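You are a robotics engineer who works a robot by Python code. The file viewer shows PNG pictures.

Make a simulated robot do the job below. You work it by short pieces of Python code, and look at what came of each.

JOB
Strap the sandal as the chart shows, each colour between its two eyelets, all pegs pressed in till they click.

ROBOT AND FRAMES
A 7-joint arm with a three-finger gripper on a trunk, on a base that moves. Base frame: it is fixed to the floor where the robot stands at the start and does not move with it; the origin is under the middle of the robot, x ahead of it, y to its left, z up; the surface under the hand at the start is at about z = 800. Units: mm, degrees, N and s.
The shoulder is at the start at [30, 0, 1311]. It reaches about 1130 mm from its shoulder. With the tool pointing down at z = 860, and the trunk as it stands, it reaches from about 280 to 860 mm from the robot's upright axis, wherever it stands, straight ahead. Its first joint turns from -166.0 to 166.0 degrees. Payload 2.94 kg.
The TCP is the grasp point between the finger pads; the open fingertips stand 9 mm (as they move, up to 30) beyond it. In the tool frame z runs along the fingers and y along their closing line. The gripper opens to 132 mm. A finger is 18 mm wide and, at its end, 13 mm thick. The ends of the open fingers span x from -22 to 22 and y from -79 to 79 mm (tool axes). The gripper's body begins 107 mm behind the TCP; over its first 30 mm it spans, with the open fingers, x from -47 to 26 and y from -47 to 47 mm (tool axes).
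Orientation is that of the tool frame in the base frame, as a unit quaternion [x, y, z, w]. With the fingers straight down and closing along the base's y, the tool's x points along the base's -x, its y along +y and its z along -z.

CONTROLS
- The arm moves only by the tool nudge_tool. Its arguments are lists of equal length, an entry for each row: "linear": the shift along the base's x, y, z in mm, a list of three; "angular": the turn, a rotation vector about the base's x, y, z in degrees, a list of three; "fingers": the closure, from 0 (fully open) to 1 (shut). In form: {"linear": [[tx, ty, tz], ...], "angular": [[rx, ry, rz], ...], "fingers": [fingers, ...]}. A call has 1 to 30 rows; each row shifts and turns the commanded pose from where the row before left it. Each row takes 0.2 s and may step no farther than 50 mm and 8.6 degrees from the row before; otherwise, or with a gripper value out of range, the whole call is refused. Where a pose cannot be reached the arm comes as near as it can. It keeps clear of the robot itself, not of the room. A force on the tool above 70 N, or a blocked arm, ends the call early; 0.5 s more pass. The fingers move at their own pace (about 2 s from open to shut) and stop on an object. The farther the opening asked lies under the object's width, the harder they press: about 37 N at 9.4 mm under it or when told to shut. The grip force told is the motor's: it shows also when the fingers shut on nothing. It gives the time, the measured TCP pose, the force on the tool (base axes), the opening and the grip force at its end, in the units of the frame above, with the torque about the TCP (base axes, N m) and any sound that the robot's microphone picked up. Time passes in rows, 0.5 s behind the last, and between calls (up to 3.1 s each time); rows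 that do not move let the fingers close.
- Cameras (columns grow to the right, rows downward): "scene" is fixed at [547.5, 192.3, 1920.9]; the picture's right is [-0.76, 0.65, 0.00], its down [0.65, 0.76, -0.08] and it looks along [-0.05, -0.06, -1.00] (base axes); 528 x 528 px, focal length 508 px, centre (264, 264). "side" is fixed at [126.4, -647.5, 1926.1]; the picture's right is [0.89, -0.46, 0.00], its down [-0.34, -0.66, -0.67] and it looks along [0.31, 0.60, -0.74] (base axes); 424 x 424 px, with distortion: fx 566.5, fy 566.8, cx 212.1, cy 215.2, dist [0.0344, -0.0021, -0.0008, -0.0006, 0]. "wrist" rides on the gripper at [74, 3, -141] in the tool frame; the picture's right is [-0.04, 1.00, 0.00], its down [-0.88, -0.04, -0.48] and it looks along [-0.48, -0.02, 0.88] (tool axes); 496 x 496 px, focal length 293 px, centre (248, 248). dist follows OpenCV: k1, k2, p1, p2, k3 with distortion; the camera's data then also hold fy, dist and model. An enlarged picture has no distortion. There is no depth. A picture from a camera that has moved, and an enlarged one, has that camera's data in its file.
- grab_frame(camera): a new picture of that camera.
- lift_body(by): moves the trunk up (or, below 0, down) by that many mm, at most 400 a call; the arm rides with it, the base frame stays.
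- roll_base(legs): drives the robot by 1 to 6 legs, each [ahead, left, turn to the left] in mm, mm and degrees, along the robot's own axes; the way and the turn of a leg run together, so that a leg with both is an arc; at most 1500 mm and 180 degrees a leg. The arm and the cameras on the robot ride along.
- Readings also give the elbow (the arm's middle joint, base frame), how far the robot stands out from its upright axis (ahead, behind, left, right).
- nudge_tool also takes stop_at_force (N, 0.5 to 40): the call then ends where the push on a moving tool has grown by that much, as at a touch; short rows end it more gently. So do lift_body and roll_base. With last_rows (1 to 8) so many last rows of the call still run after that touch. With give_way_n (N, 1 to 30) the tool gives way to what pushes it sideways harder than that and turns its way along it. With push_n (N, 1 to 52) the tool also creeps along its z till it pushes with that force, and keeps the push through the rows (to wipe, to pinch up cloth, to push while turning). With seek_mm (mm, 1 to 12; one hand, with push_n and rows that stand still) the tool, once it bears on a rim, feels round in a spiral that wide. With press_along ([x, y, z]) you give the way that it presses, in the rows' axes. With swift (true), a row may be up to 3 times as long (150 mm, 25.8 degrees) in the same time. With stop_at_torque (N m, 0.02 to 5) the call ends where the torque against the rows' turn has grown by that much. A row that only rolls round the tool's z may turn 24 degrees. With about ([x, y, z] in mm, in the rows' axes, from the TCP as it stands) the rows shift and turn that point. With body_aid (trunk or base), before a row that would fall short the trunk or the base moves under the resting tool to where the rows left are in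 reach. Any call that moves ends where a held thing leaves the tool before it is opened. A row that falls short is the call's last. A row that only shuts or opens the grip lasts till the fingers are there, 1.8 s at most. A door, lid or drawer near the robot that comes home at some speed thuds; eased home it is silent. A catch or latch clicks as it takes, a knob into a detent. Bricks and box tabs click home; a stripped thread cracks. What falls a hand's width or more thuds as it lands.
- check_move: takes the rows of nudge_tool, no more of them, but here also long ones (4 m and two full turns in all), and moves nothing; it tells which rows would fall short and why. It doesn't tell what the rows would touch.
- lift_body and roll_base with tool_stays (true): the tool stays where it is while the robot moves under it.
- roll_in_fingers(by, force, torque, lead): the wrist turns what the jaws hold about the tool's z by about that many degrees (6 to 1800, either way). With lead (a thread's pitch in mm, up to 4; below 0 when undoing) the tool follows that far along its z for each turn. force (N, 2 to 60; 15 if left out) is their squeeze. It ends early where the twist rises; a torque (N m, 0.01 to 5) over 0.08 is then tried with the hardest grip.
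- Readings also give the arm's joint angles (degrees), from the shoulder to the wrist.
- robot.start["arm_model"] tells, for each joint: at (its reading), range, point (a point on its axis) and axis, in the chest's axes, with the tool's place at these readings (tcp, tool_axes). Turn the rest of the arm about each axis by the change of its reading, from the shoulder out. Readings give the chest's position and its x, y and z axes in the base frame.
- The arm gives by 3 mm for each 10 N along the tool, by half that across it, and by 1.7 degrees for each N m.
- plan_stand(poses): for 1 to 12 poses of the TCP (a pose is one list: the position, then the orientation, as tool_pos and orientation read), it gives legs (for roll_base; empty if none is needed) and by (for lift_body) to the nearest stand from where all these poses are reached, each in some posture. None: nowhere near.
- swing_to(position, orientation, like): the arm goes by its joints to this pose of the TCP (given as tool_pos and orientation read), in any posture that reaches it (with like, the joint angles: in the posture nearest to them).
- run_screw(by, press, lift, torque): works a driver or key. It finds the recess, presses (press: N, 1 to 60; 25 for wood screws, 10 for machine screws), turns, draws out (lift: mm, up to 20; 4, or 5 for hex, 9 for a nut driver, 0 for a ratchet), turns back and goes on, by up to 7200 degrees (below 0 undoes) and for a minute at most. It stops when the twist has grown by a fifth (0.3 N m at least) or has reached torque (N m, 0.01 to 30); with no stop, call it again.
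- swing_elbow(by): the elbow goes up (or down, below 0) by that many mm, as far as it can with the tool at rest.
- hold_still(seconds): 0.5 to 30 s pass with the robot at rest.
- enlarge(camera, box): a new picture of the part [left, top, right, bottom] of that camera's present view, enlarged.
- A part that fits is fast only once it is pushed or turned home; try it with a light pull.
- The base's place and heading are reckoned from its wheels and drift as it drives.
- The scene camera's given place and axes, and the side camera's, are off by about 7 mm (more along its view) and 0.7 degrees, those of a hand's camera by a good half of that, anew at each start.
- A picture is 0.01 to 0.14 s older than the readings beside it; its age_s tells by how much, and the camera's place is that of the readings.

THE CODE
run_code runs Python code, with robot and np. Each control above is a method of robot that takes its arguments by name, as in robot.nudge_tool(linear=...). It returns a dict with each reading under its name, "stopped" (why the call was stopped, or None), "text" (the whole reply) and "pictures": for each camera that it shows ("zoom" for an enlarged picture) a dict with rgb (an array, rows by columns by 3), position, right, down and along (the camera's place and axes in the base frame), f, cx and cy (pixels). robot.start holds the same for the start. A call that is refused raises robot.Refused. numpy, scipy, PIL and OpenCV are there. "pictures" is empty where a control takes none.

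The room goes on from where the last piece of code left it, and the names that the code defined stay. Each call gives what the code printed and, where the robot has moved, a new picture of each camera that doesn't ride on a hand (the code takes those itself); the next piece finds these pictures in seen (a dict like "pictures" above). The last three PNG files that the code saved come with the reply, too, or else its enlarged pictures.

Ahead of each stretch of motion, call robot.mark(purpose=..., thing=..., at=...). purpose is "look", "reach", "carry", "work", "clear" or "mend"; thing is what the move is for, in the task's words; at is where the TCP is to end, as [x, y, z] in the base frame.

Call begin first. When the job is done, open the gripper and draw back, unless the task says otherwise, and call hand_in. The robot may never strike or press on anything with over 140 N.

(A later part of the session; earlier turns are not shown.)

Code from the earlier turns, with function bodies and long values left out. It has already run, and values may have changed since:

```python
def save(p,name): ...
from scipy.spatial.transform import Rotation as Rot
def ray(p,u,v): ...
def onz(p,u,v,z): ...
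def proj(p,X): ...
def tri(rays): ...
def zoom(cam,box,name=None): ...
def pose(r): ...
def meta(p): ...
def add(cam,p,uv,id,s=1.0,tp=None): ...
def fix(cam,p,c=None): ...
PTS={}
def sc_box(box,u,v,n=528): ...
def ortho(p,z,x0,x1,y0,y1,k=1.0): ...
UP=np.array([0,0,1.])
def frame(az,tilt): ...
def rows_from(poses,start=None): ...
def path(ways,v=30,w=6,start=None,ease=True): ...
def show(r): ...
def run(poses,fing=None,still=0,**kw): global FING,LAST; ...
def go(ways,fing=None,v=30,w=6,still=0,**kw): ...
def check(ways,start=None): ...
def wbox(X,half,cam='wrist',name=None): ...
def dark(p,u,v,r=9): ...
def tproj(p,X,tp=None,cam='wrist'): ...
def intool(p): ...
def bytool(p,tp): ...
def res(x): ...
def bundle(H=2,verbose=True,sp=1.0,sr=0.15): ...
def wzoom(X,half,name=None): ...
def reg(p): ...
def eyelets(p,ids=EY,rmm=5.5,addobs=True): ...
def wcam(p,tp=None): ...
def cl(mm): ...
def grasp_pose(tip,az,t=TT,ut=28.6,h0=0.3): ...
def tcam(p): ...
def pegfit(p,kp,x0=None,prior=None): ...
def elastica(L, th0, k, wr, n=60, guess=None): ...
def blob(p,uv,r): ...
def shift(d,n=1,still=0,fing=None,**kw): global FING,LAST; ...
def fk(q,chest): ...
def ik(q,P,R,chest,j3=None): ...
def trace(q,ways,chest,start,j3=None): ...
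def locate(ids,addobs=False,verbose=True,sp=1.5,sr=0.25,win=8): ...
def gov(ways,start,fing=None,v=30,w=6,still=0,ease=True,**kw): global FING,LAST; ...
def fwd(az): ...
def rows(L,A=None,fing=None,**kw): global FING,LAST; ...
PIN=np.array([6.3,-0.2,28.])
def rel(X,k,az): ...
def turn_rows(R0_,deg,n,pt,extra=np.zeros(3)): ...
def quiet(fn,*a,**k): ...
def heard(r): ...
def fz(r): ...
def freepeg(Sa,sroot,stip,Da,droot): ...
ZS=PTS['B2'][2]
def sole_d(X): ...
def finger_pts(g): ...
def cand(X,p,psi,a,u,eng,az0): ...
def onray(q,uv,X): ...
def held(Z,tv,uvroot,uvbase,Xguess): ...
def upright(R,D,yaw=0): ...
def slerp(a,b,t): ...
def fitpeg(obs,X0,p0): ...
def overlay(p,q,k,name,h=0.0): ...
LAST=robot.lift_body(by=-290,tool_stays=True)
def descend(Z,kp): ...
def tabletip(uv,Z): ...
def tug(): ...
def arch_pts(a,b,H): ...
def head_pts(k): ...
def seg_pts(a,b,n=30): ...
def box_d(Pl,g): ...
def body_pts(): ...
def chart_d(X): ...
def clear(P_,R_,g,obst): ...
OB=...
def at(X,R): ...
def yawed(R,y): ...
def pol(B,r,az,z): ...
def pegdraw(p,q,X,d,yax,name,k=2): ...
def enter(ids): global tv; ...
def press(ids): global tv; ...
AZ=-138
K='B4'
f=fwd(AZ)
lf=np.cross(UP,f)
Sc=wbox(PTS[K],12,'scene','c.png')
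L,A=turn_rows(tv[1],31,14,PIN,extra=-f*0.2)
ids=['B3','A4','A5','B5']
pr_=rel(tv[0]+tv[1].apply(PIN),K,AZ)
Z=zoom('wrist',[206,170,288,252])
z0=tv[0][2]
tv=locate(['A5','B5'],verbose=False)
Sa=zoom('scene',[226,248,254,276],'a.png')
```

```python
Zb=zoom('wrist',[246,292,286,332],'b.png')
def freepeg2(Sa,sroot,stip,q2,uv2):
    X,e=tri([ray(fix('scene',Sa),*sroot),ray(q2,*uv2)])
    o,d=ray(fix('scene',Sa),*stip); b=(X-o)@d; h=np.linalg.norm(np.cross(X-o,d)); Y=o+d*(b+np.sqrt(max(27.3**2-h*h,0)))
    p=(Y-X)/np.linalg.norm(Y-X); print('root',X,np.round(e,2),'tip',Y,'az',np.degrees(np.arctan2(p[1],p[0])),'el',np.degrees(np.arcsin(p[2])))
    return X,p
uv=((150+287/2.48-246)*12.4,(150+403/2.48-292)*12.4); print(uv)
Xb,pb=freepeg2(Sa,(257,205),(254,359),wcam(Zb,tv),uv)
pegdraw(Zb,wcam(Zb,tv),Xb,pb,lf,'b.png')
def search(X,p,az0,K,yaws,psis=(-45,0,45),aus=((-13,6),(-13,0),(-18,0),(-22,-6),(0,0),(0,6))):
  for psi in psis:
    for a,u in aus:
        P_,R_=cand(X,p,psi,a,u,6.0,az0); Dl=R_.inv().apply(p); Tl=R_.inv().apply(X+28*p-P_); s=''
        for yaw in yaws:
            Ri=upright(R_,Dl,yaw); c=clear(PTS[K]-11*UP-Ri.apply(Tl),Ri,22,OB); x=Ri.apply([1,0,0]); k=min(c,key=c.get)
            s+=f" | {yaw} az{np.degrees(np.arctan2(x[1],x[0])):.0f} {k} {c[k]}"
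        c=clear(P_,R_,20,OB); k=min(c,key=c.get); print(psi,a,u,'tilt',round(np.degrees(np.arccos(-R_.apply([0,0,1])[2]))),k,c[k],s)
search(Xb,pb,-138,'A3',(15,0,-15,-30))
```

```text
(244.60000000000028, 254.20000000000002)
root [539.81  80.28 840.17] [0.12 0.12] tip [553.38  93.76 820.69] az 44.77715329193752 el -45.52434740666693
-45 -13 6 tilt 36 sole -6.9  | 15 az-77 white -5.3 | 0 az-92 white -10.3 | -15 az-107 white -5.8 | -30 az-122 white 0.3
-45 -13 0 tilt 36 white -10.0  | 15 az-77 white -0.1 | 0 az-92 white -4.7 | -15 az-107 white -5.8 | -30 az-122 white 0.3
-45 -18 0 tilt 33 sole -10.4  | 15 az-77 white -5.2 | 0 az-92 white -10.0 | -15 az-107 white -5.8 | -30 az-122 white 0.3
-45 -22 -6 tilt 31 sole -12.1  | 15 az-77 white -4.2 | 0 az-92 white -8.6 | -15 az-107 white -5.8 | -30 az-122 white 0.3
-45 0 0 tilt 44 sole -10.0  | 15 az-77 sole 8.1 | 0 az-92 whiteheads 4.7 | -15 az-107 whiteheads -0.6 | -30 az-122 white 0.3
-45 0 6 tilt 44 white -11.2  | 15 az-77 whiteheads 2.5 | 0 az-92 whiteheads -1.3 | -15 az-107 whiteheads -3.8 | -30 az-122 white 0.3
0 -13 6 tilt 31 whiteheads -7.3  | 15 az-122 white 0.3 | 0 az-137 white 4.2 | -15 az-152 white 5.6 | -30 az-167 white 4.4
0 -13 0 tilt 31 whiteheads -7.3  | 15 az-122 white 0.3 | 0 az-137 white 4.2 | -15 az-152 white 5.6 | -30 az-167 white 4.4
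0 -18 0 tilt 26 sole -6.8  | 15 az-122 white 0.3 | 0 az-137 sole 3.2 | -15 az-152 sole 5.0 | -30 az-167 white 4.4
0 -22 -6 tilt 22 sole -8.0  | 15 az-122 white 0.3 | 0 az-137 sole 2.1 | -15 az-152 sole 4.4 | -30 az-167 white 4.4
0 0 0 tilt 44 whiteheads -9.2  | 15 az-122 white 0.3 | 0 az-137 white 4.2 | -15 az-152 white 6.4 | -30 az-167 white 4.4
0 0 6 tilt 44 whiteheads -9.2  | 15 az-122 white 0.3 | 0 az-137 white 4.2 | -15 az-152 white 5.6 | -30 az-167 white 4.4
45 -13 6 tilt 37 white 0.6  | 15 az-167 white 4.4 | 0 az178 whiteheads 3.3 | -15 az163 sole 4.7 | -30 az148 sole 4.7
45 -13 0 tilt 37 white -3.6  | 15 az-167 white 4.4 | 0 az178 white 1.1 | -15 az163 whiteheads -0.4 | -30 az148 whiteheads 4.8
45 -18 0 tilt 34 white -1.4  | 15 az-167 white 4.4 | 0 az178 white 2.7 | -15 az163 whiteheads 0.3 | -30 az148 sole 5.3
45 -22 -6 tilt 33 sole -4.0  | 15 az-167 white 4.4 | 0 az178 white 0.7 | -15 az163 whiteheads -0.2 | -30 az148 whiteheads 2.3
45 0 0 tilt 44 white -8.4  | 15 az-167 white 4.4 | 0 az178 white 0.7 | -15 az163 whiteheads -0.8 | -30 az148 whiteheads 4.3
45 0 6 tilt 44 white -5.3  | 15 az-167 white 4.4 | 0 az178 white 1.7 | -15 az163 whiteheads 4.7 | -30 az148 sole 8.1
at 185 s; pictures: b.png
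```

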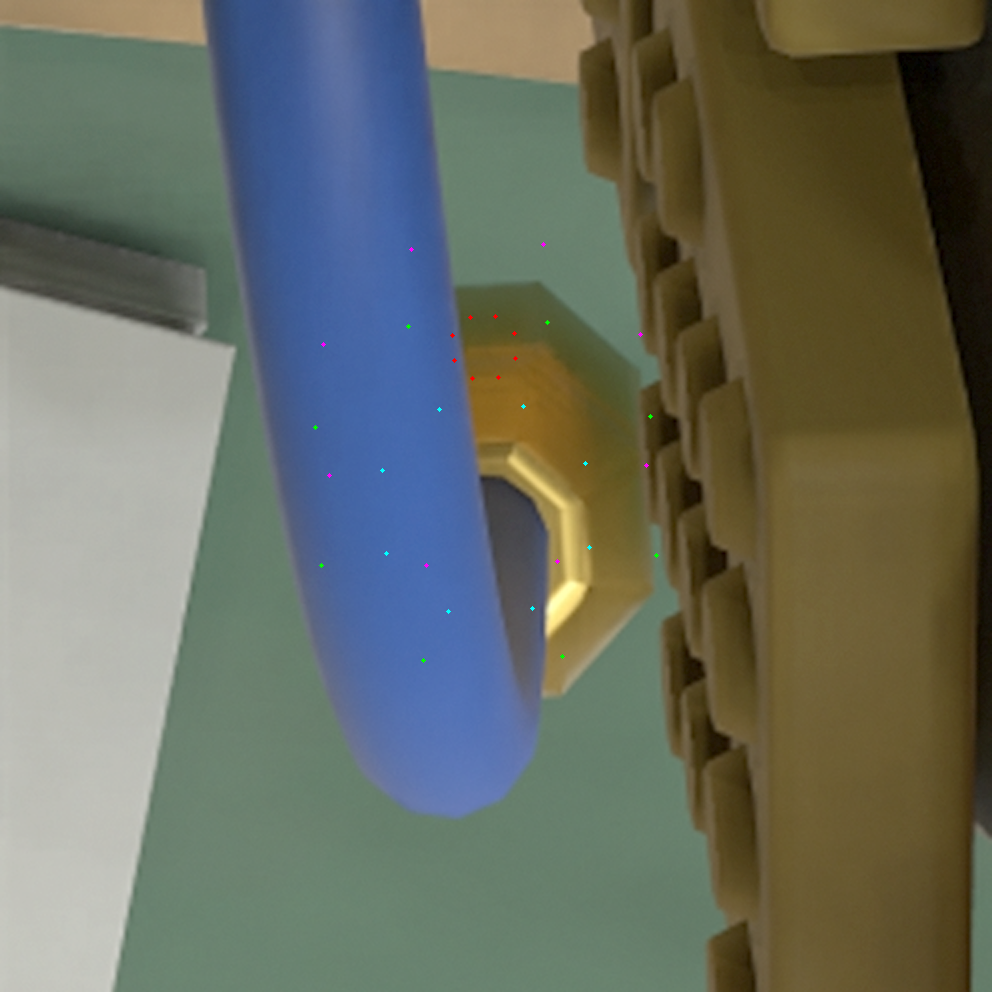

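```python
Xb,pb=freepeg2(Sa,(257,205),(254,359),wcam(Zb,tv),(241,272))
def fine(X,p,az0,psis,As,us,ob,top=14):
    out=[]
    for psi in psis:
        for a in As:
            for u in us:
                P_,R_=cand(X,p,psi,a,u,6.0,az0); c=clear(P_,R_,19,ob); c2=clear(P_-R_.apply([0,0,25]),R_,22,ob)
                Dl=R_.inv().apply(p); F_=finger_pts(12); ins=min((R_.inv().apply(X+17*p-P_)-F_[F_[:,2]>29])@Dl)
                k=min(c,key=c.get)
                if ins>1.2: out.append((min(c[k],min(c2.values())),psi,a,u,k,c['sole'],round(ins,1),round(np.degrees(np.arccos(-R_.apply([0,0,1])[2])))))
    for o in sorted(out,reverse=True)[:top]: print(o)
fine(Xb,pb,-138,range(30,100,15),range(-24,7,3),(0,6),OB)
for yaw in (-12,-20):
    Rz=Rot.from_rotvec(UP*np.radians(yaw)); X2=PTS['B4']+Rz.apply(Xb-PTS['B4']); print('yaw',yaw,X2,chart_d((X2+28*Rz.apply(pb))[None]))
    fine(X2,Rz.apply(pb),-138+yaw,(0,45),(-13,-8),(0,6),OB,4)
```

```text
root [539.97  80.27 841.52] [0.09 0.09] tip [553.38  93.87 822.01] az 45.40426458187276 el -45.61107432982419
(0.4, 60, -12, 6, 'sole', 0.4, np.float64(2.3), 40)
(0.2, 60, -9, 6, 'sole', 0.2, np.float64(3.7), 41)
(-0.1, 60, -6, 6, 'sole', -0.1, np.float64(5.2), 42)
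(-0.1, 45, -12, 6, 'white', 3.5, np.float64(2.3), 37)
(-0.9, 45, -18, 0, 'white', 0.1, np.float64(1.3), 34)
(-1.1, 60, -3, 6, 'white', -0.5, np.float64(6.6), 43)
(-2.0, 75, -12, 6, 'sole', -2.0, np.float64(2.3), 43)
(-2.0, 45, -9, 6, 'white', 2.9, np.float64(3.7), 39)
(-2.2, 75, -9, 6, 'sole', -2.2, np.float64(3.7), 43)
(-2.2, 45, -15, 0, 'white', -0.0, np.float64(2.4), 36)
(-2.4, 75, -6, 6, 'sole', -2.4, np.float64(5.2), 43)
(-2.6, 75, 3, 6, 'sole', -2.6, np.float64(7.3), 45)
(-2.6, 75, 0, 6, 'sole', -2.6, np.float64(8.1), 44)
(-2.6, 75, -3, 6, 'sole', -2.6, np.float64(6.6), 44)
yaw -12 [553.97  63.26 841.52] [21.51]
(5.4, 0, -13, 6, 'sole', 5.4, np.float64(1.8), 31)
(4.3, 0, -8, 6, 'sole', 4.3, np.float64(4.2), 36)
(3.9, 45, -13, 6, 'sole', 3.9, np.float64(1.8), 37)
(3.1, 45, -8, 6, 'sole', 3.1, np.float64(4.2), 39)
yaw -20 [561.19  50.46 841.52] [17.49]
(6.9, 0, -13, 6, 'sole', 6.9, np.float64(1.8), 31)
(6.2, 0, -8, 6, 'sole', 6.2, np.float64(4.2), 36)
(3.9, 45, -13, 6, 'sole', 3.9, np.float64(1.8), 37)
(3.1, 45, -8, 6, 'sole', 3.1, np.float64(4.2), 39)
at 185 s; pictures: none, as the robot has not moved
```

```python
def yaw_rows(tv,C,deg,n,dz=0):
    r=tv[0]-C; r[2]=0; Rs=[Rot.from_rotvec(UP*np.radians(deg*i/n)) for i in range(n+1)]
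    L=[b.apply(r)-a.apply(r) for a,b in zip(Rs,Rs[1:])]; L[0]=L[0]+[0,0,dz]
    return L,[[0,0,deg/n]]*n
robot.mark(purpose='work',thing='turn the blue strap peg in B4 to swing its free end clear',at=[464,4,867])
L,A=yaw_rows(tv,PTS[K],-16,5,dz=-2.0)
rows(L+[[0,0,0]]*2,A+[[0,0,0]]*2,stop_at_torque=0.25)
tv=locate(['A5','B5','A4','B3'],verbose=False); print(rel(tv[0]+tv[1].apply(PIN),K,AZ-16),tv[1].apply([1,0,0]))
Sa=zoom('scene',[212,242,240,270],'a.png'); Zb=zoom('wrist',[236,282,286,332],'b.png'); zoom('scene',[190,190,300,300],'c.png');
```

```text
{'t': 186.5, 'stopped': None, 'tool_pos': [464.4, 4.8, 865.7], 'wrist_force': [-3.7, -2.2, 0.0], 'moment': [-0.09, 0.09, 0.03], 'opening': 11.7, 'gripper_force': 36.2, 'joint angles': [3.1, 14.9, 9.9, 109.7, 15.1, 32.2, -41.2]}
   >> ['mean force: [-3.27, -2.19, -0.15]', "joints allow a turn about the tool's z of: [210.0, -130.0]"]
A4 [-53.58 -36.39] area 10.1 REJECTED
B3 [19.08 -2.36] area 8.1 REJECTED
2 eyelets; seen - read [-0.34 -1.04  0.85 -0.   -0.11  0.  ] sd [0.71 0.25 0.9 ] cost 0.7
[0.71 0.48 6.53] [-0.86 -0.42 -0.28]
at 187 s; pictures: scene, side, a.png, b.png, c.png
```

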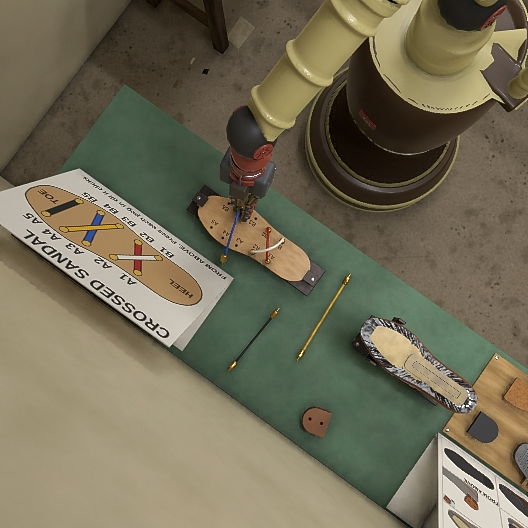

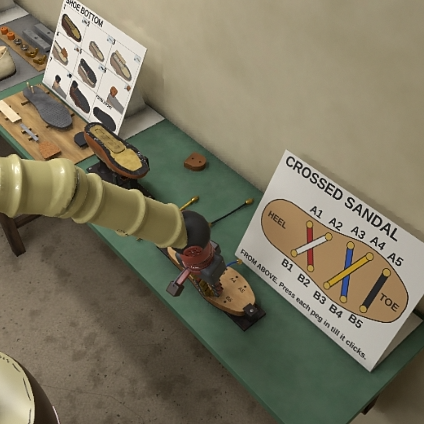

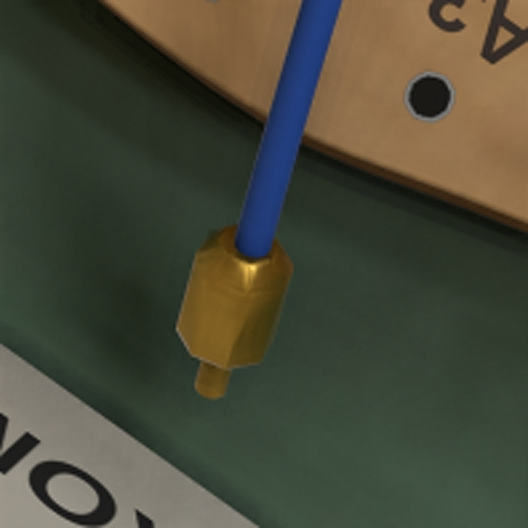

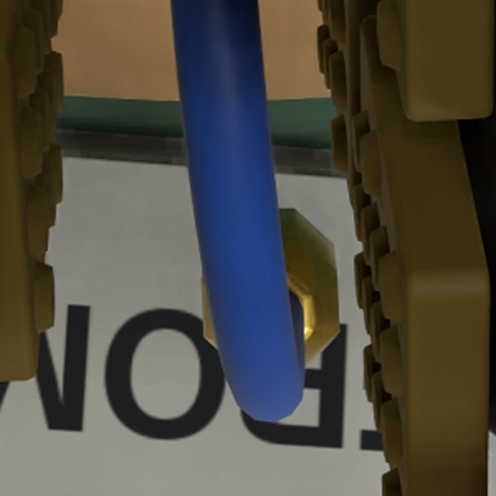

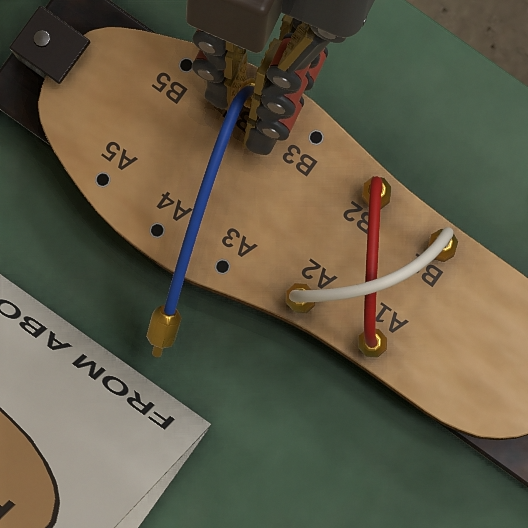

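```python
Xb,pb=freepeg2(Sa,(254,250),(209,394),wcam(Zb,tv),(272,314))
azp=np.degrees(np.arctan2(pb[1],pb[0])); f=fwd(azp+180)
Pg,Rg=cand(Xb,pb,0,-13,5.5,5.5,azp+180); zg=Rg.apply([0,0,1]); p0,r0=tv; print(clear(Pg,Rg,20,OB))
ways=[(p0+r0.apply([0,0,-35])+[0,0,8],r0),(p0+r0.apply([0,0,-30])+[0,0,30]-f*22,slerp(r0,Rg,0.3)),(Pg-62*zg+[0,0,8],Rg),(Pg-28*zg,Rg)]
ps=path(ways,20,5,start=tv)
print([min(clear(P_,R_,24,OB).items(),key=lambda t:t[1]) for P_,R_ in ps]); check(ways+[(Pg,Rg)],tv)
robot.mark(purpose='clear',thing='blue strap peg in B4',at=[float(v) for v in ways[1][0]])
rows([[0,0,0]],fing=cl(24)); 
if LAST['opening']<21: rows([[0,0,0]])
robot.mark(purpose='reach',thing='free peg of the blue strap',at=[float(v) for v in Pg])
gov(ways,tv,v=20,w=5,still=1)
tv=locate(['A3','A4','A5','B3','B5'],verbose=False)
Z=wzoom(Xb+10*pb,45); pegdraw(Z,wcam(Z,tv),Xb,pb,Rg.apply([0,1,0]),'b.png')
Sa=wbox(Xb+10*pb,14,'scene'); pegdraw(Sa,fix('scene',Sa),Xb,pb,Rg.apply([0,1,0]),'a.png'); zoom('wrist',[0,0,496,496],'c.png');
```

```text
root [558.43  55.31 840.85] [0.41 0.41] tip [575.42  64.13 821.38] az 27.41818434982498 el -45.49162212214907
{'sole': 5.1, 'table': 26.4, 'chart': 26.0, 'red': 45.7, 'redheads': 52.5, 'blkhead': 129.2, 'blk': 133.1, 'white': 19.9, 'whiteheads': 17.1}
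[('sole', 12.1), ('sole', 25.1), ('red', 38.8), ('red', 41.1), ('white', 40.3), ('white', 30.3), ('white', 26.8), ('white', 23.3), ('white', 18.9), ('white', 17.9), ('white', 17.9)]
every row is in reach
{'t': 189.1, 'stopped': None, 'tool_pos': [462.1, 3.0, 866.2], 'wrist_force': [0.6, 0.5, -0.7], 'moment': [0.01, 0.0, 0.02], 'opening': 23.3, 'gripper_force': 0.0, 'joint angles': [3.2, 14.6, 10.1, 110.1, 15.6, 31.5, -41.7]}
   >> ['mean force: [-0.09, -0.36, -0.39]', "joints allow a turn about the tool's z of: [210.0, -130.0]"]
{'t': 191.6, 'stopped': None, 'tool_pos': [541.5, 47.0, 886.6], 'wrist_force': [0.0, 0.9, -0.3], 'moment': [0.0, -0.02, 0.01], 'opening': 23.3, 'gripper_force': 0.0, 'joint angles': [1.7, 15.1, 14.3, 104.7, 41.6, 22.6, -65.2]}
   >> ["joints allow a turn about the tool's z of: [240.0, -110.0]"]
5 eyelets; seen - read [-1.31  0.12 -0.57  0.    0.07  0.04] sd [0.14 0.16 0.19] cost 0.5
at 192 s; pictures: scene, side, b.png, a.png, c.png
```

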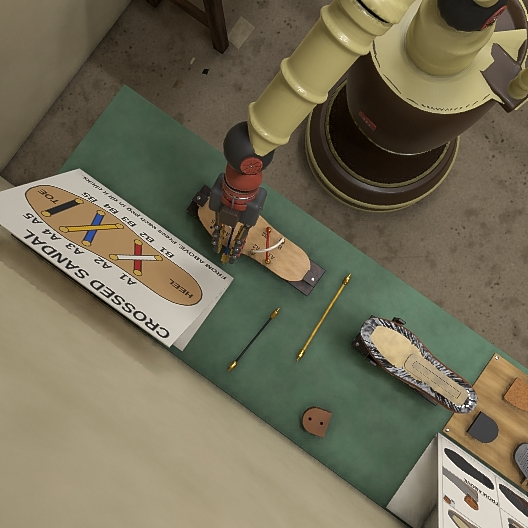

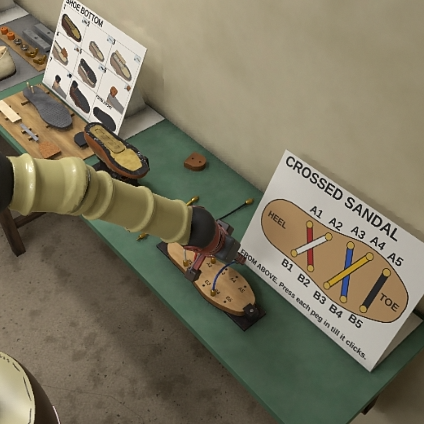

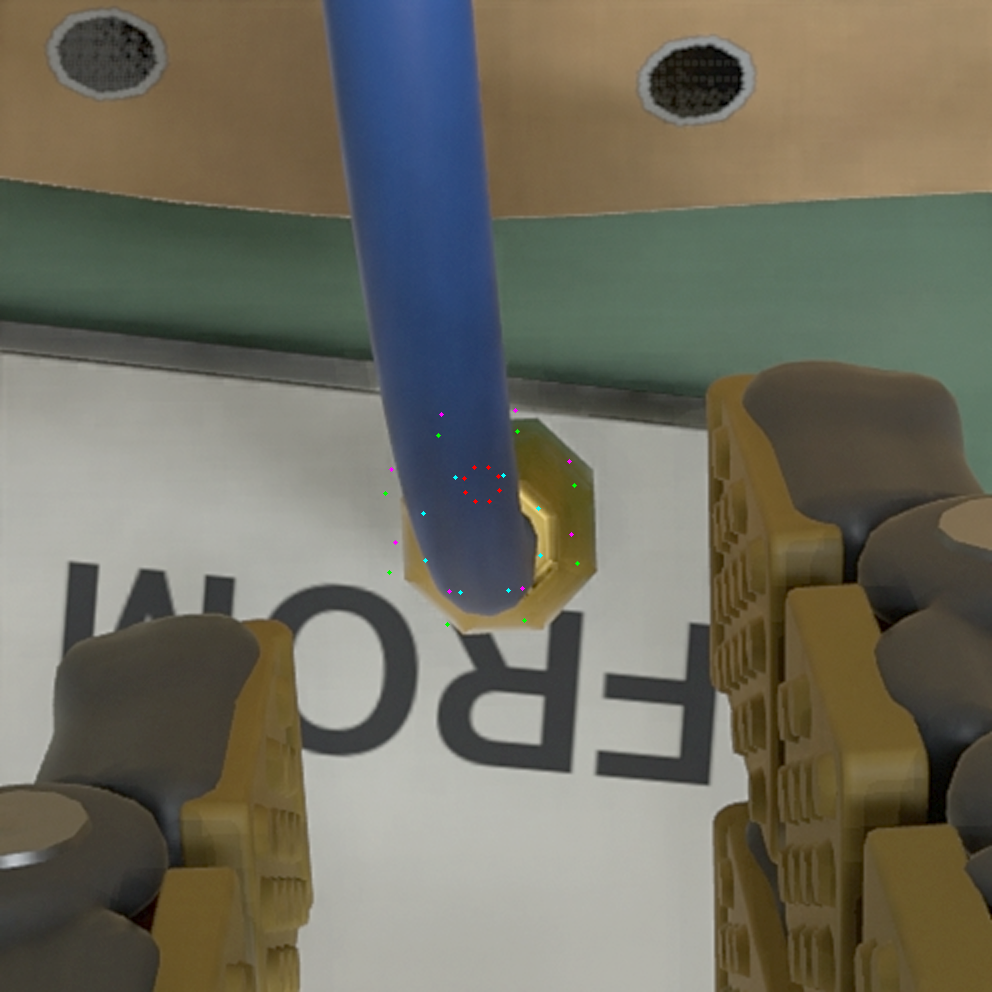

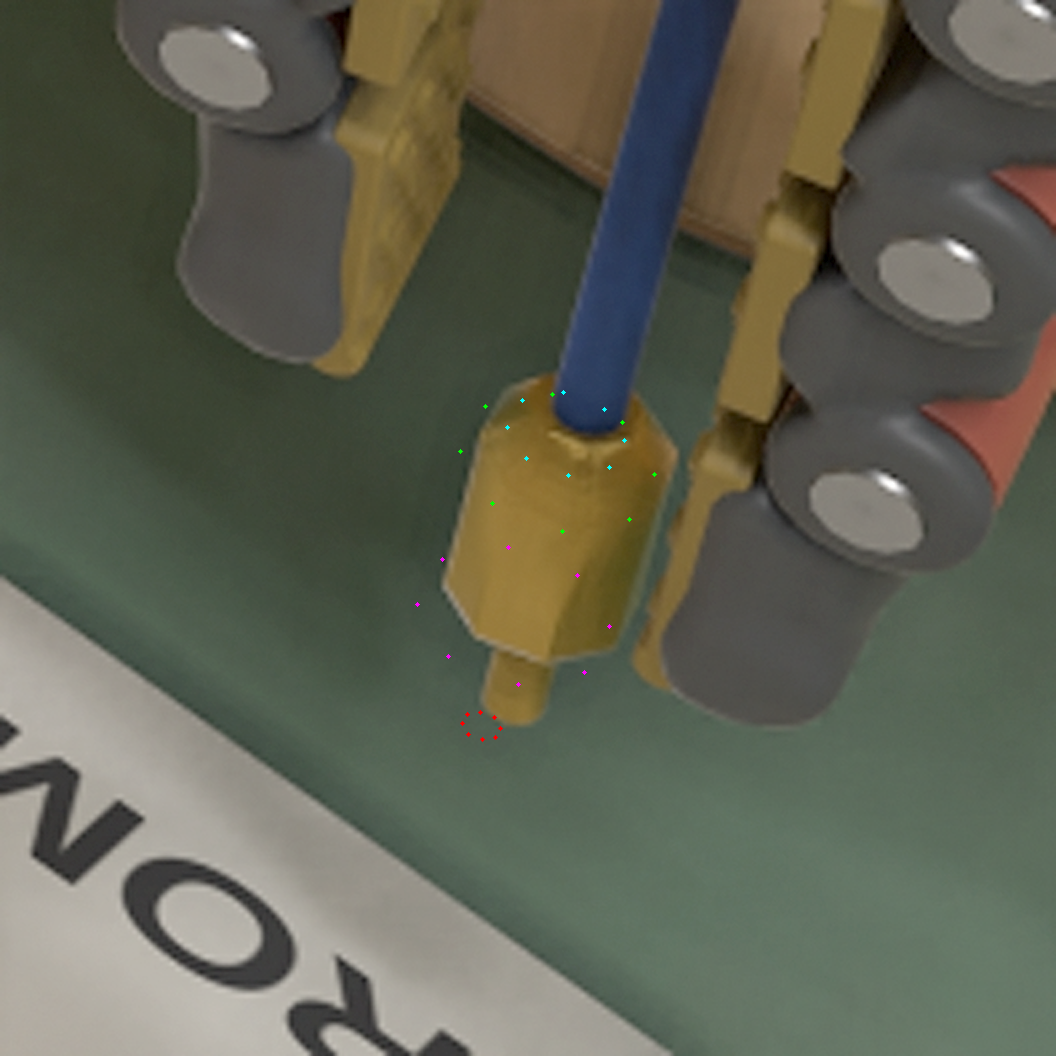

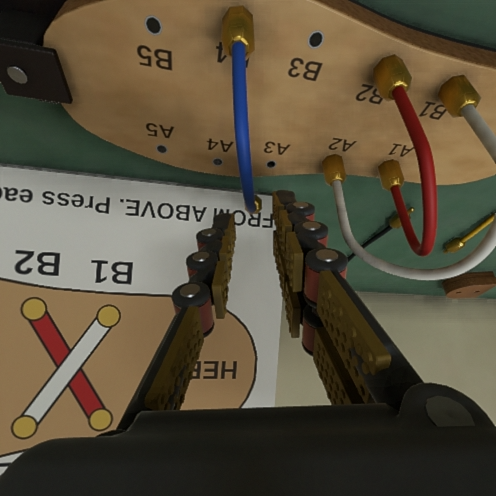

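```python
q=wcam(Z,tv); qs=fix('scene',Sa)
Xb,pb=fitpeg([(q,(250,271),0,1.5),(q,(251.5,254.5),17,1.5),(qs,(295,206),0,2),(qs,(256,355),27.3,2)],Xb,pb)
azp=np.degrees(np.arctan2(pb[1],pb[0])); Pg,Rg=cand(Xb,pb,0,-13,5.5,5.5,azp+180); print(clear(Pg,Rg,22,OB))
gov([(Pg,Rg)],tv,fing=cl(20),v=6,stop_at_force=4)
tv=locate(['A3','A4','A5','B3','B5'],verbose=False); print(tv[1].inv().apply(Pg-tv[0]))
Z=zoom('wrist',[224,188,284,248]); pegdraw(Z,wcam(Z,tv),Xb,pb,Rg.apply([0,1,0]),'b.png')
Sa=wbox(Xb+10*pb,14,'scene'); pegdraw(Sa,fix('scene',Sa),Xb,pb,Rg.apply([0,1,0]),'a.png')
```

```text
fit root [556.37  55.49 842.83] dir [ 0.62  0.34 -0.71] cost 0.4 sd [0.2  0.16 0.22 0.01 0.01]
{'sole': 4.8, 'table': 28.3, 'chart': 28.0, 'red': 43.3, 'redheads': 50.9, 'blkhead': 128.1, 'blk': 131.8, 'white': 18.6, 'whiteheads': 15.3}
{'t': 193.2, 'stopped': None, 'tool_pos': [553.0, 52.4, 864.4], 'wrist_force': [-0.3, -0.5, -0.4], 'moment': [0.02, 0.0, 0.02], 'opening': 20.1, 'gripper_force': 0.1, 'joint angles': [1.6, 17.2, 16.5, 102.1, 46.4, 22.3, -71.1]}
   >> ["joints allow a turn about the tool's z of: [240.0, -110.0]"]
4 eyelets; seen - read [-0.64  0.5   1.61  0.02 -0.01  0.04] sd [0.1  0.14 0.19] cost 0.8
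[0.87 0.31 0.89]
at 193 s; pictures: scene, side, b.png, a.png
```

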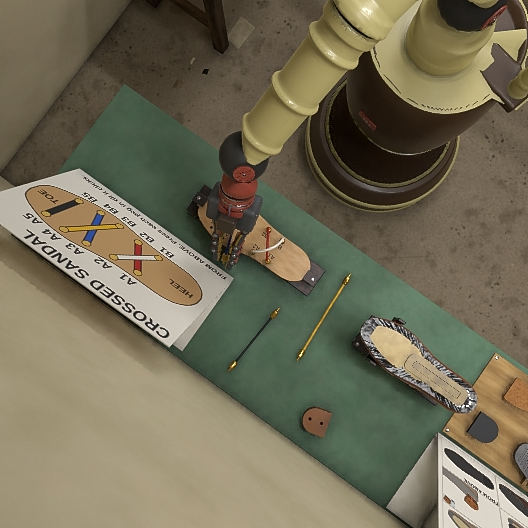

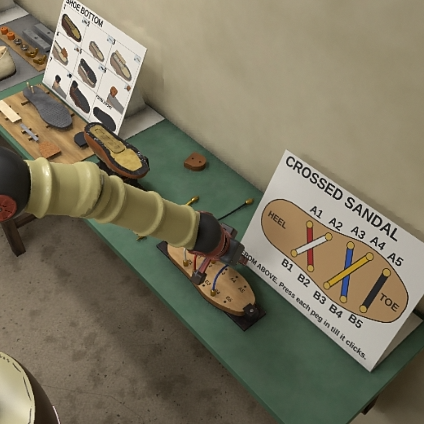

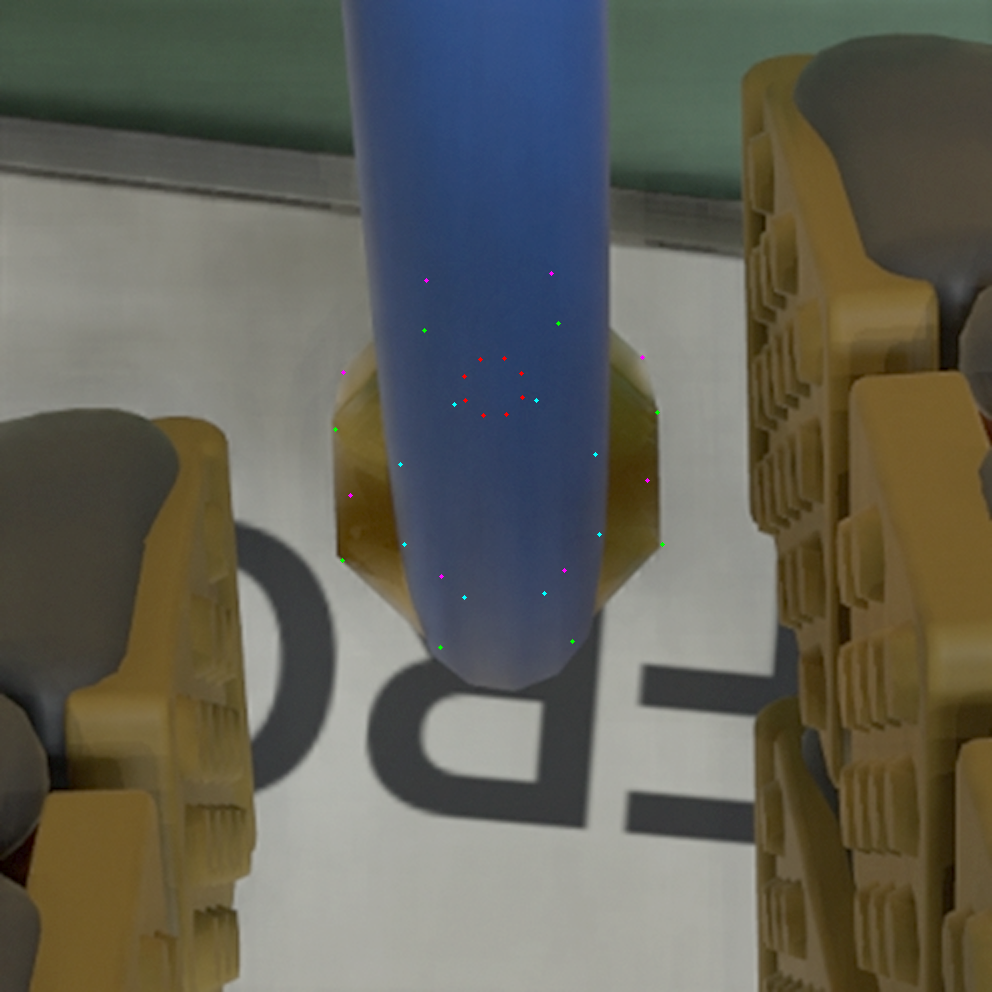

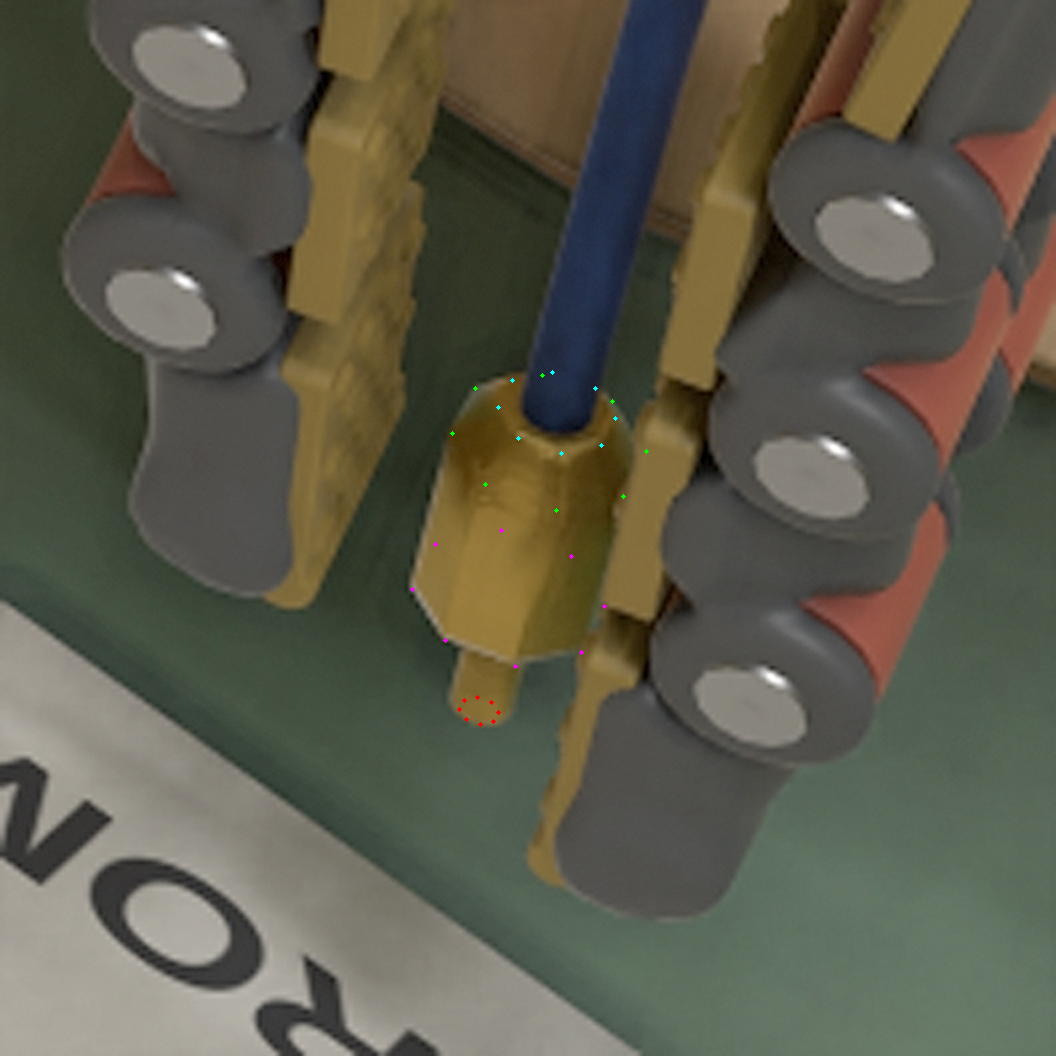

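```python
rows([tv[1].apply([0.9,0.3,1.3]),[0,0,0]])
rows([[0,0,0]],fing=cl(0))
tv=locate(['A3','A4','A5','B3','B5'],verbose=False)
ROOT=tv[1].inv().apply(Xb-tv[0]); D=tv[1].inv().apply(pb); print(ROOT,D); ROOT[1]=0; D[1]=0; D/=np.linalg.norm(D); T=ROOT+28*D
Z=zoom('wrist',[224,188,284,248]); pegdraw(Z,tcam(Z),ROOT,D,np.array([0,1.,0]),'b.png')
Sa=wbox(Xb+10*pb,14,'scene'); pegdraw(Sa,fix('scene',Sa),tv[0]+tv[1].apply(ROOT),tv[1].apply(D),Rg.apply([0,1,0]),'a.png')
```

```text
{'t': 193.7, 'stopped': None, 'tool_pos': [552.3, 53.9, 863.5], 'wrist_force': [-0.1, 0.1, -0.5], 'moment': [0.04, 0.01, 0.01], 'opening': 19.7, 'gripper_force': 0.1, 'joint angles': [1.6, 17.2, 16.7, 102.1, 46.8, 22.1, -71.4]}
   >> ["joints allow a turn about the tool's z of: [240.0, -110.0]"]
{'t': 194.7, 'stopped': None, 'tool_pos': [551.7, 53.1, 863.6], 'wrist_force': [0.6, 1.1, 0.2], 'moment': [0.0, 0.0, 0.0], 'opening': 12.1, 'gripper_force': 36.4, 'joint angles': [1.6, 17.2, 16.6, 102.1, 46.6, 22.2, -71.2]}
   >> ['mean force: [0.01, 0.2, -0.3]', "joints allow a turn about the tool's z of: [240.0, -110.0]"]
B5 [11.91 15.42] area 11.7 REJECTED
4 eyelets; seen - read [ 0.34 -0.45 -0.07 -0.04  0.09 -0.14] sd [0.1  0.13 0.19] cost 0.4
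[ 6.59  0.31 20.29] [-0.22 -0.    0.97]
at 195 s; pictures: scene, side, b.png, a.png
```

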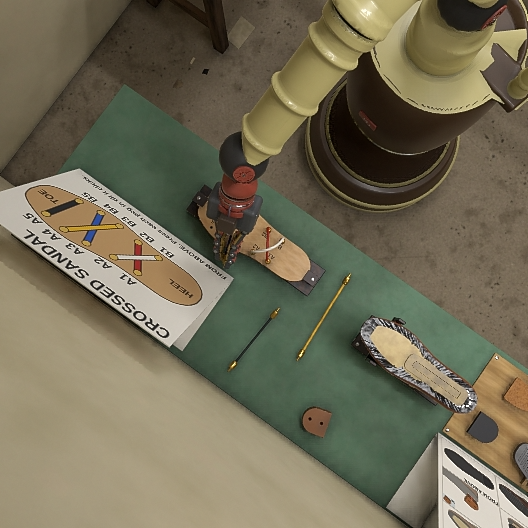

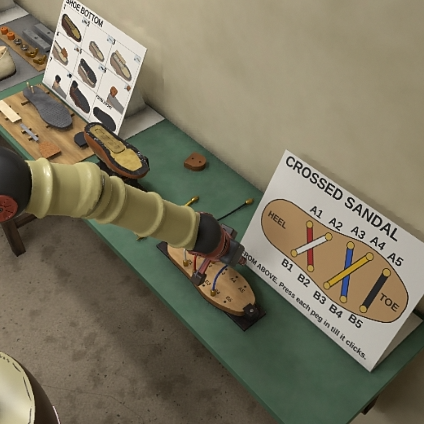

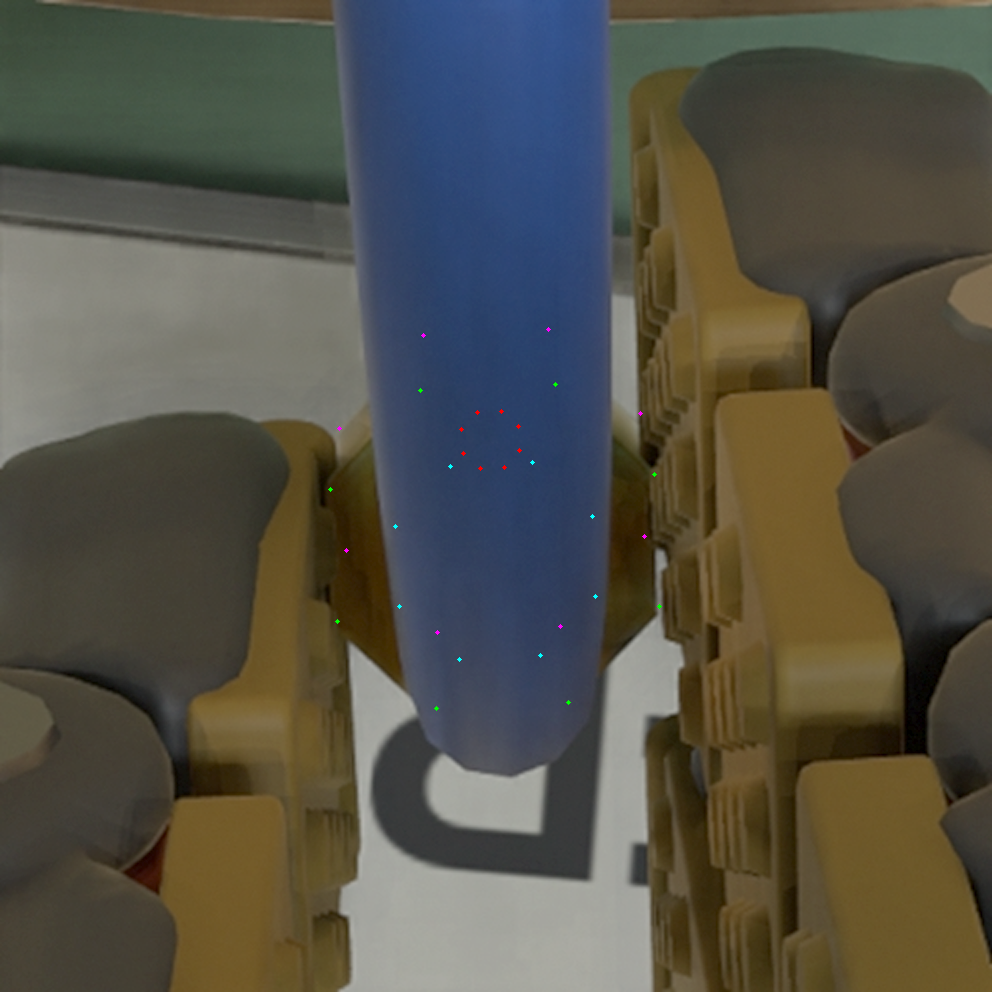

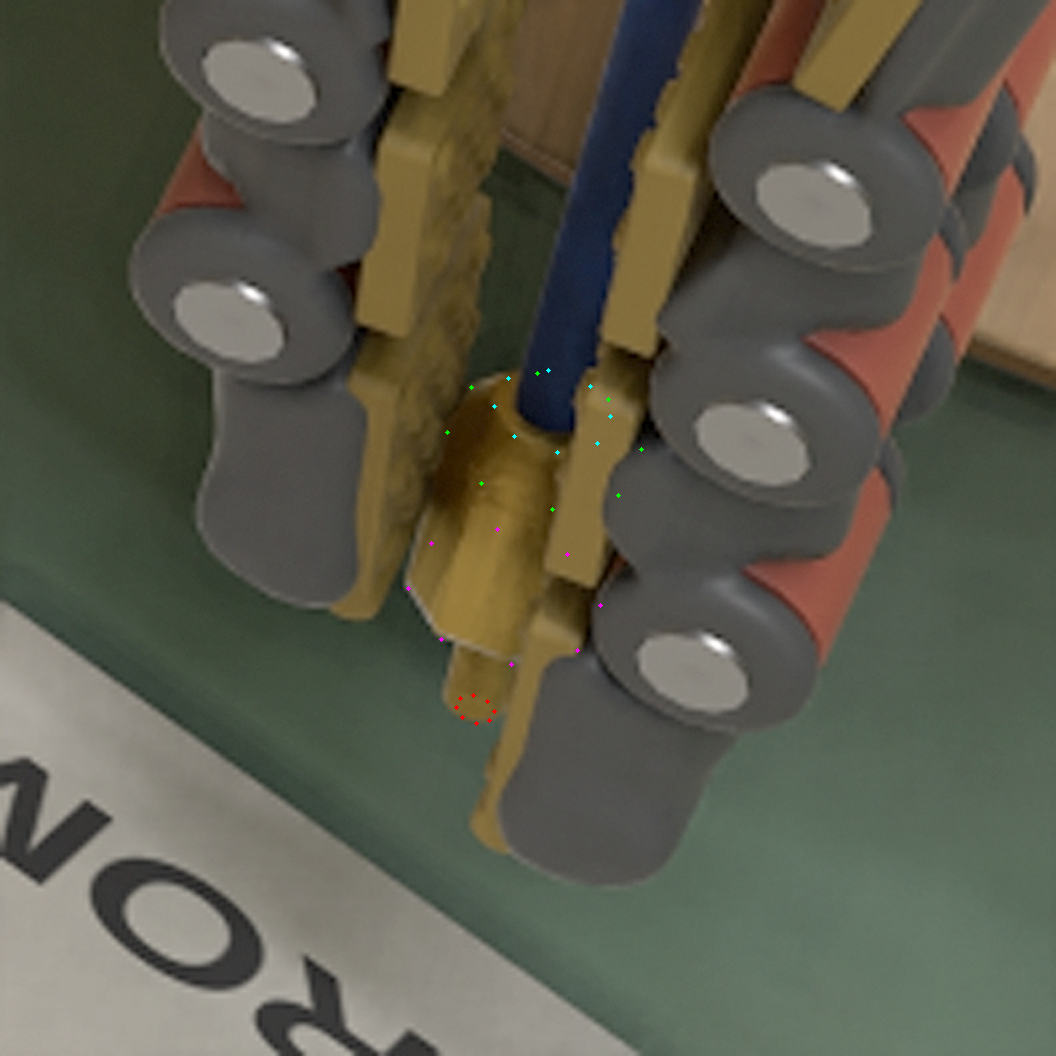

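```python
K='A3'; Ri=upright(tv[1],D,7); tip0=tv[0]+tv[1].apply(T)
ways=[at(tip0+[-7,-3,18],slerp(tv[1],Ri,0.3)),at(np.r_[0.4*tip0[:2]+0.6*PTS[K][:2]+[0,-3],ZS+15],slerp(tv[1],Ri,0.72)),at(PTS[K]+[0,0,7],Ri)]
ps=path(ways,12,5,start=tv); print([min(clear(P_,R_,12,OB).items(),key=lambda t:t[1]) for P_,R_ in ps]); check(ways,tv)
robot.mark(purpose='carry',thing='second blue strap peg to eyelet A3',at=[float(v) for v in ways[-1][0]])
gov(ways,tv,v=12,w=5,still=2)
ids=['B3','A4','A5','B5']
tv=locate(ids,verbose=False); print('tip rel',tv[0]+tv[1].apply(T)-PTS[K],tv[1].apply(D))
Z=zoom('wrist',[224,188,284,248]); pegdraw(Z,tcam(Z),ROOT,D,np.array([0,1.,0]),'b.png')
Da=wbox(PTS[K]+[0,0,16],9,'side'); pegdraw(Da,fix('side',Da),tv[0]+tv[1].apply(ROOT),tv[1].apply(D),tv[1].apply([0,1,0]),'a.png')
```

```text
[('sole', 5.1), ('sole', 6.7), ('sole', 12.0), ('sole', 19.5), ('sole', 22.5), ('white', 21.9), ('white', 20.7), ('white', 19.5), ('white', 16.9), ('white', 14.2), ('white', 11.9), ('white', 10.2)]
every row is in reach
{'t': 197.7, 'stopped': None, 'tool_pos': [535.8, 60.3, 884.3], 'wrist_force': [-0.5, -0.3, -0.3], 'moment': [0.03, -0.04, 0.01], 'opening': 12.1, 'gripper_force': 36.9, 'joint angles': [-7.9, 38.6, 1.4, 77.4, -6.3, 73.2, -25.9]}
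   >> ['mean force: [-0.41, 0.8, -0.5]', "joints allow a turn about the tool's z of: [190.0, -140.0]"]
4 eyelets; seen - read [ 0.7   0.84  0.61 -0.   -0.01 -0.01] sd [0.29 0.26 0.46] cost 0.4
tip rel [0.73 0.64 7.16] [ 0.01  0.   -1.  ]
at 198 s; pictures: scene, side, b.png, a.png
```

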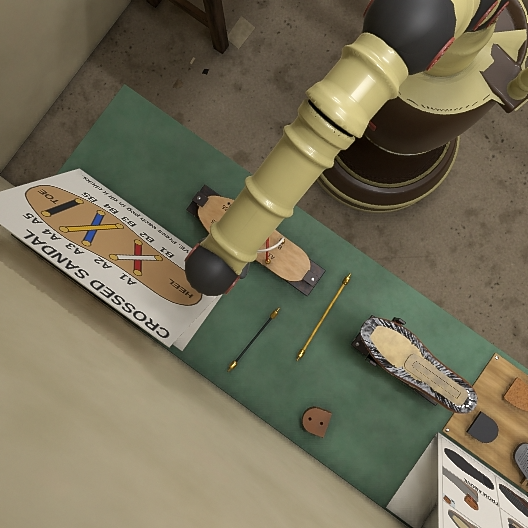

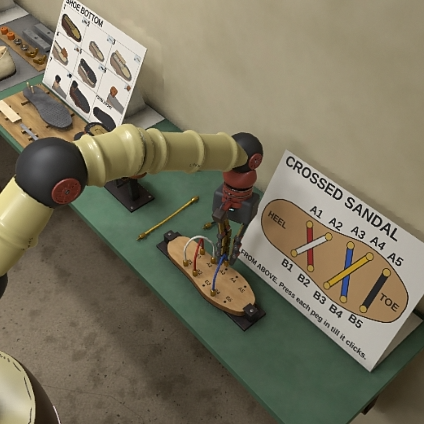

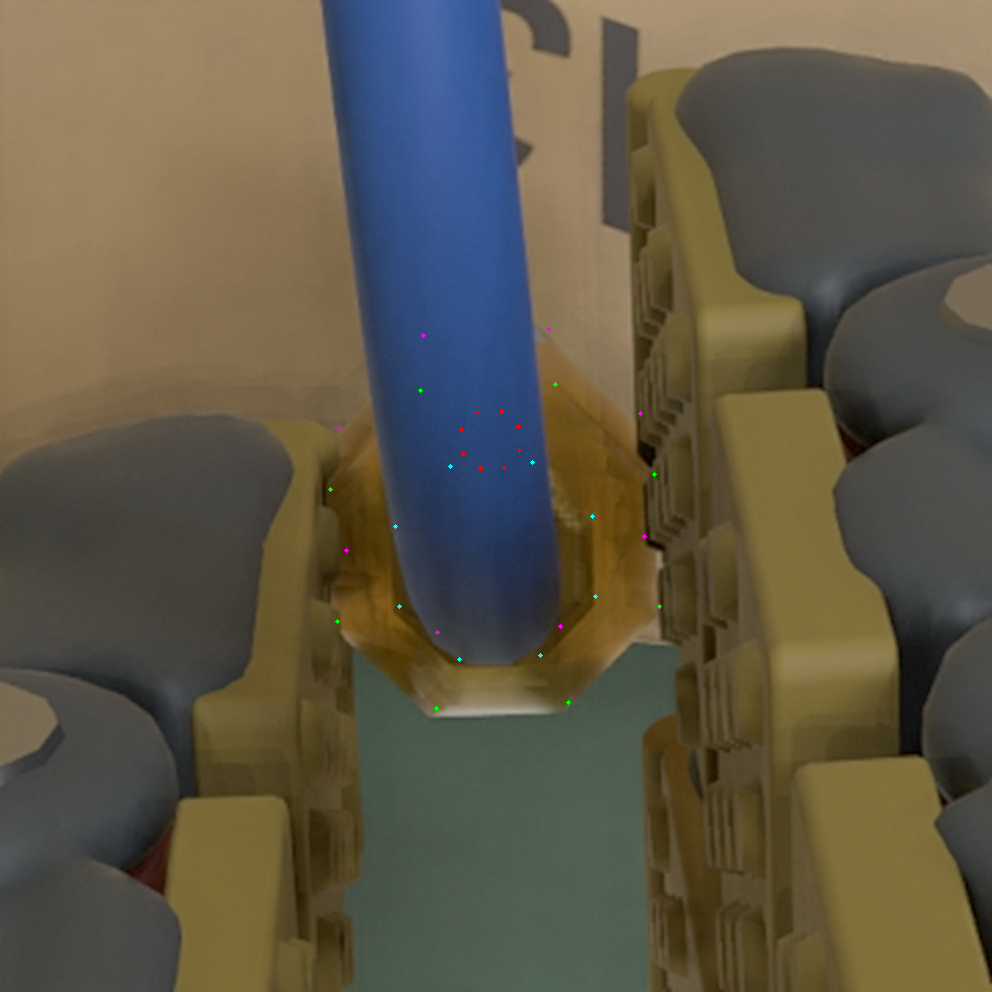

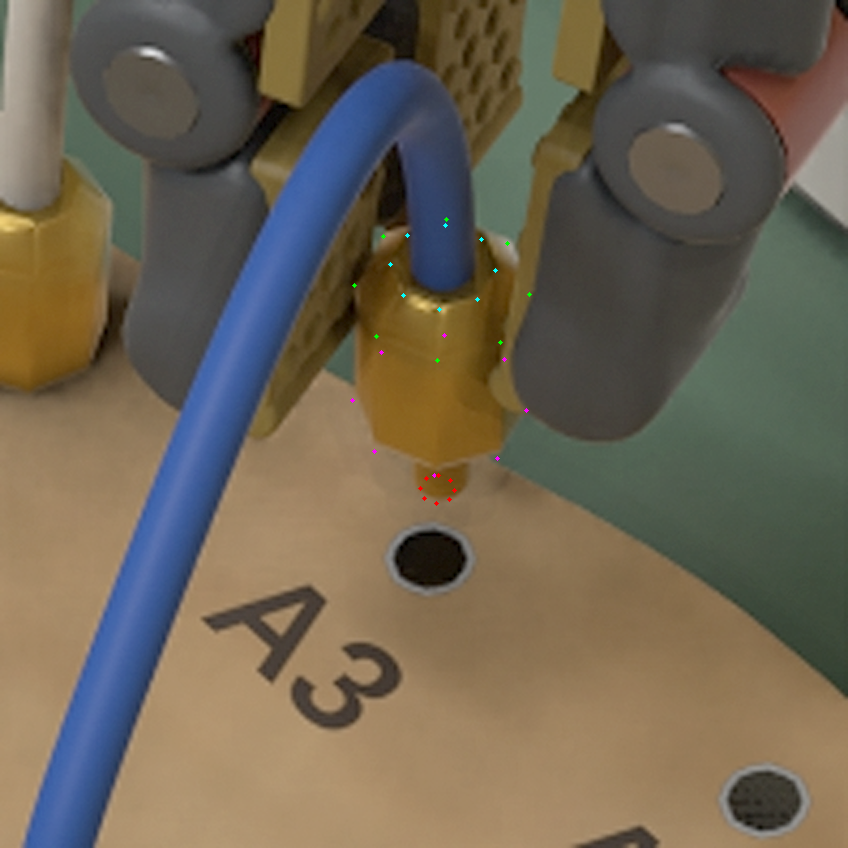

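```python
D=np.array([-np.sin(np.radians(14.3)),0,np.cos(np.radians(14.3))]); T=ROOT+28*D; Ri=upright(tv[1],D)
robot.mark(purpose='work',thing='second blue strap peg into eyelet A3',at=[float(v) for v in PTS[K]+[0,0,-11]-Ri.apply(T)])
gov([(PTS[K]+[0,0,3]-Ri.apply(T),Ri)],tv,v=2.5,w=2,still=1)
e=enter(ids)
if e[2]<-2.5: press(ids)
Da=wbox(PTS[K]+[0,0,12],9,'side'); overlay(Da,fix('side',Da),K,'a.png')
```

```text
{'t': 198.8, 'stopped': None, 'tool_pos': [536.3, 58.9, 879.5], 'wrist_force': [0.5, -0.7, -1.5], 'moment': [-0.02, 0.04, -0.01], 'opening': 12.1, 'gripper_force': 37.1, 'joint angles': [-8.2, 40.1, 1.3, 76.0, -7.1, 75.2, -25.5]}
   >> ["joints allow a turn about the tool's z of: [190.0, -140.0]"]
4 eyelets; seen - read [-0.39  1.39  0.56  0.01  0.02 -0.08] sd [0.28 0.24 0.46] cost 0.6
tip rel [-0.63 -0.7   2.7 ]
{'t': 200.3, 'stopped': None, 'tool_pos': [537.4, 61.3, 874.8], 'wrist_force': [-2.3, -0.6, 1.4], 'moment': [-0.01, 0.11, 0.03], 'opening': 12.1, 'gripper_force': 36.7, 'joint angles': [-8.3, 40.6, 1.4, 75.7, -7.0, 75.1, -25.4]}
   >> ["joints allow a turn about the tool's z of: [190.0, -140.0]"]
4 eyelets; seen - read [-0.36  0.07  0.76 -0.01  0.01 -0.08] sd [0.26 0.22 0.45] cost 0.2
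tip rel [ 0.34  0.31 -1.76]
at 200 s; pictures: scene, side, a.png
```

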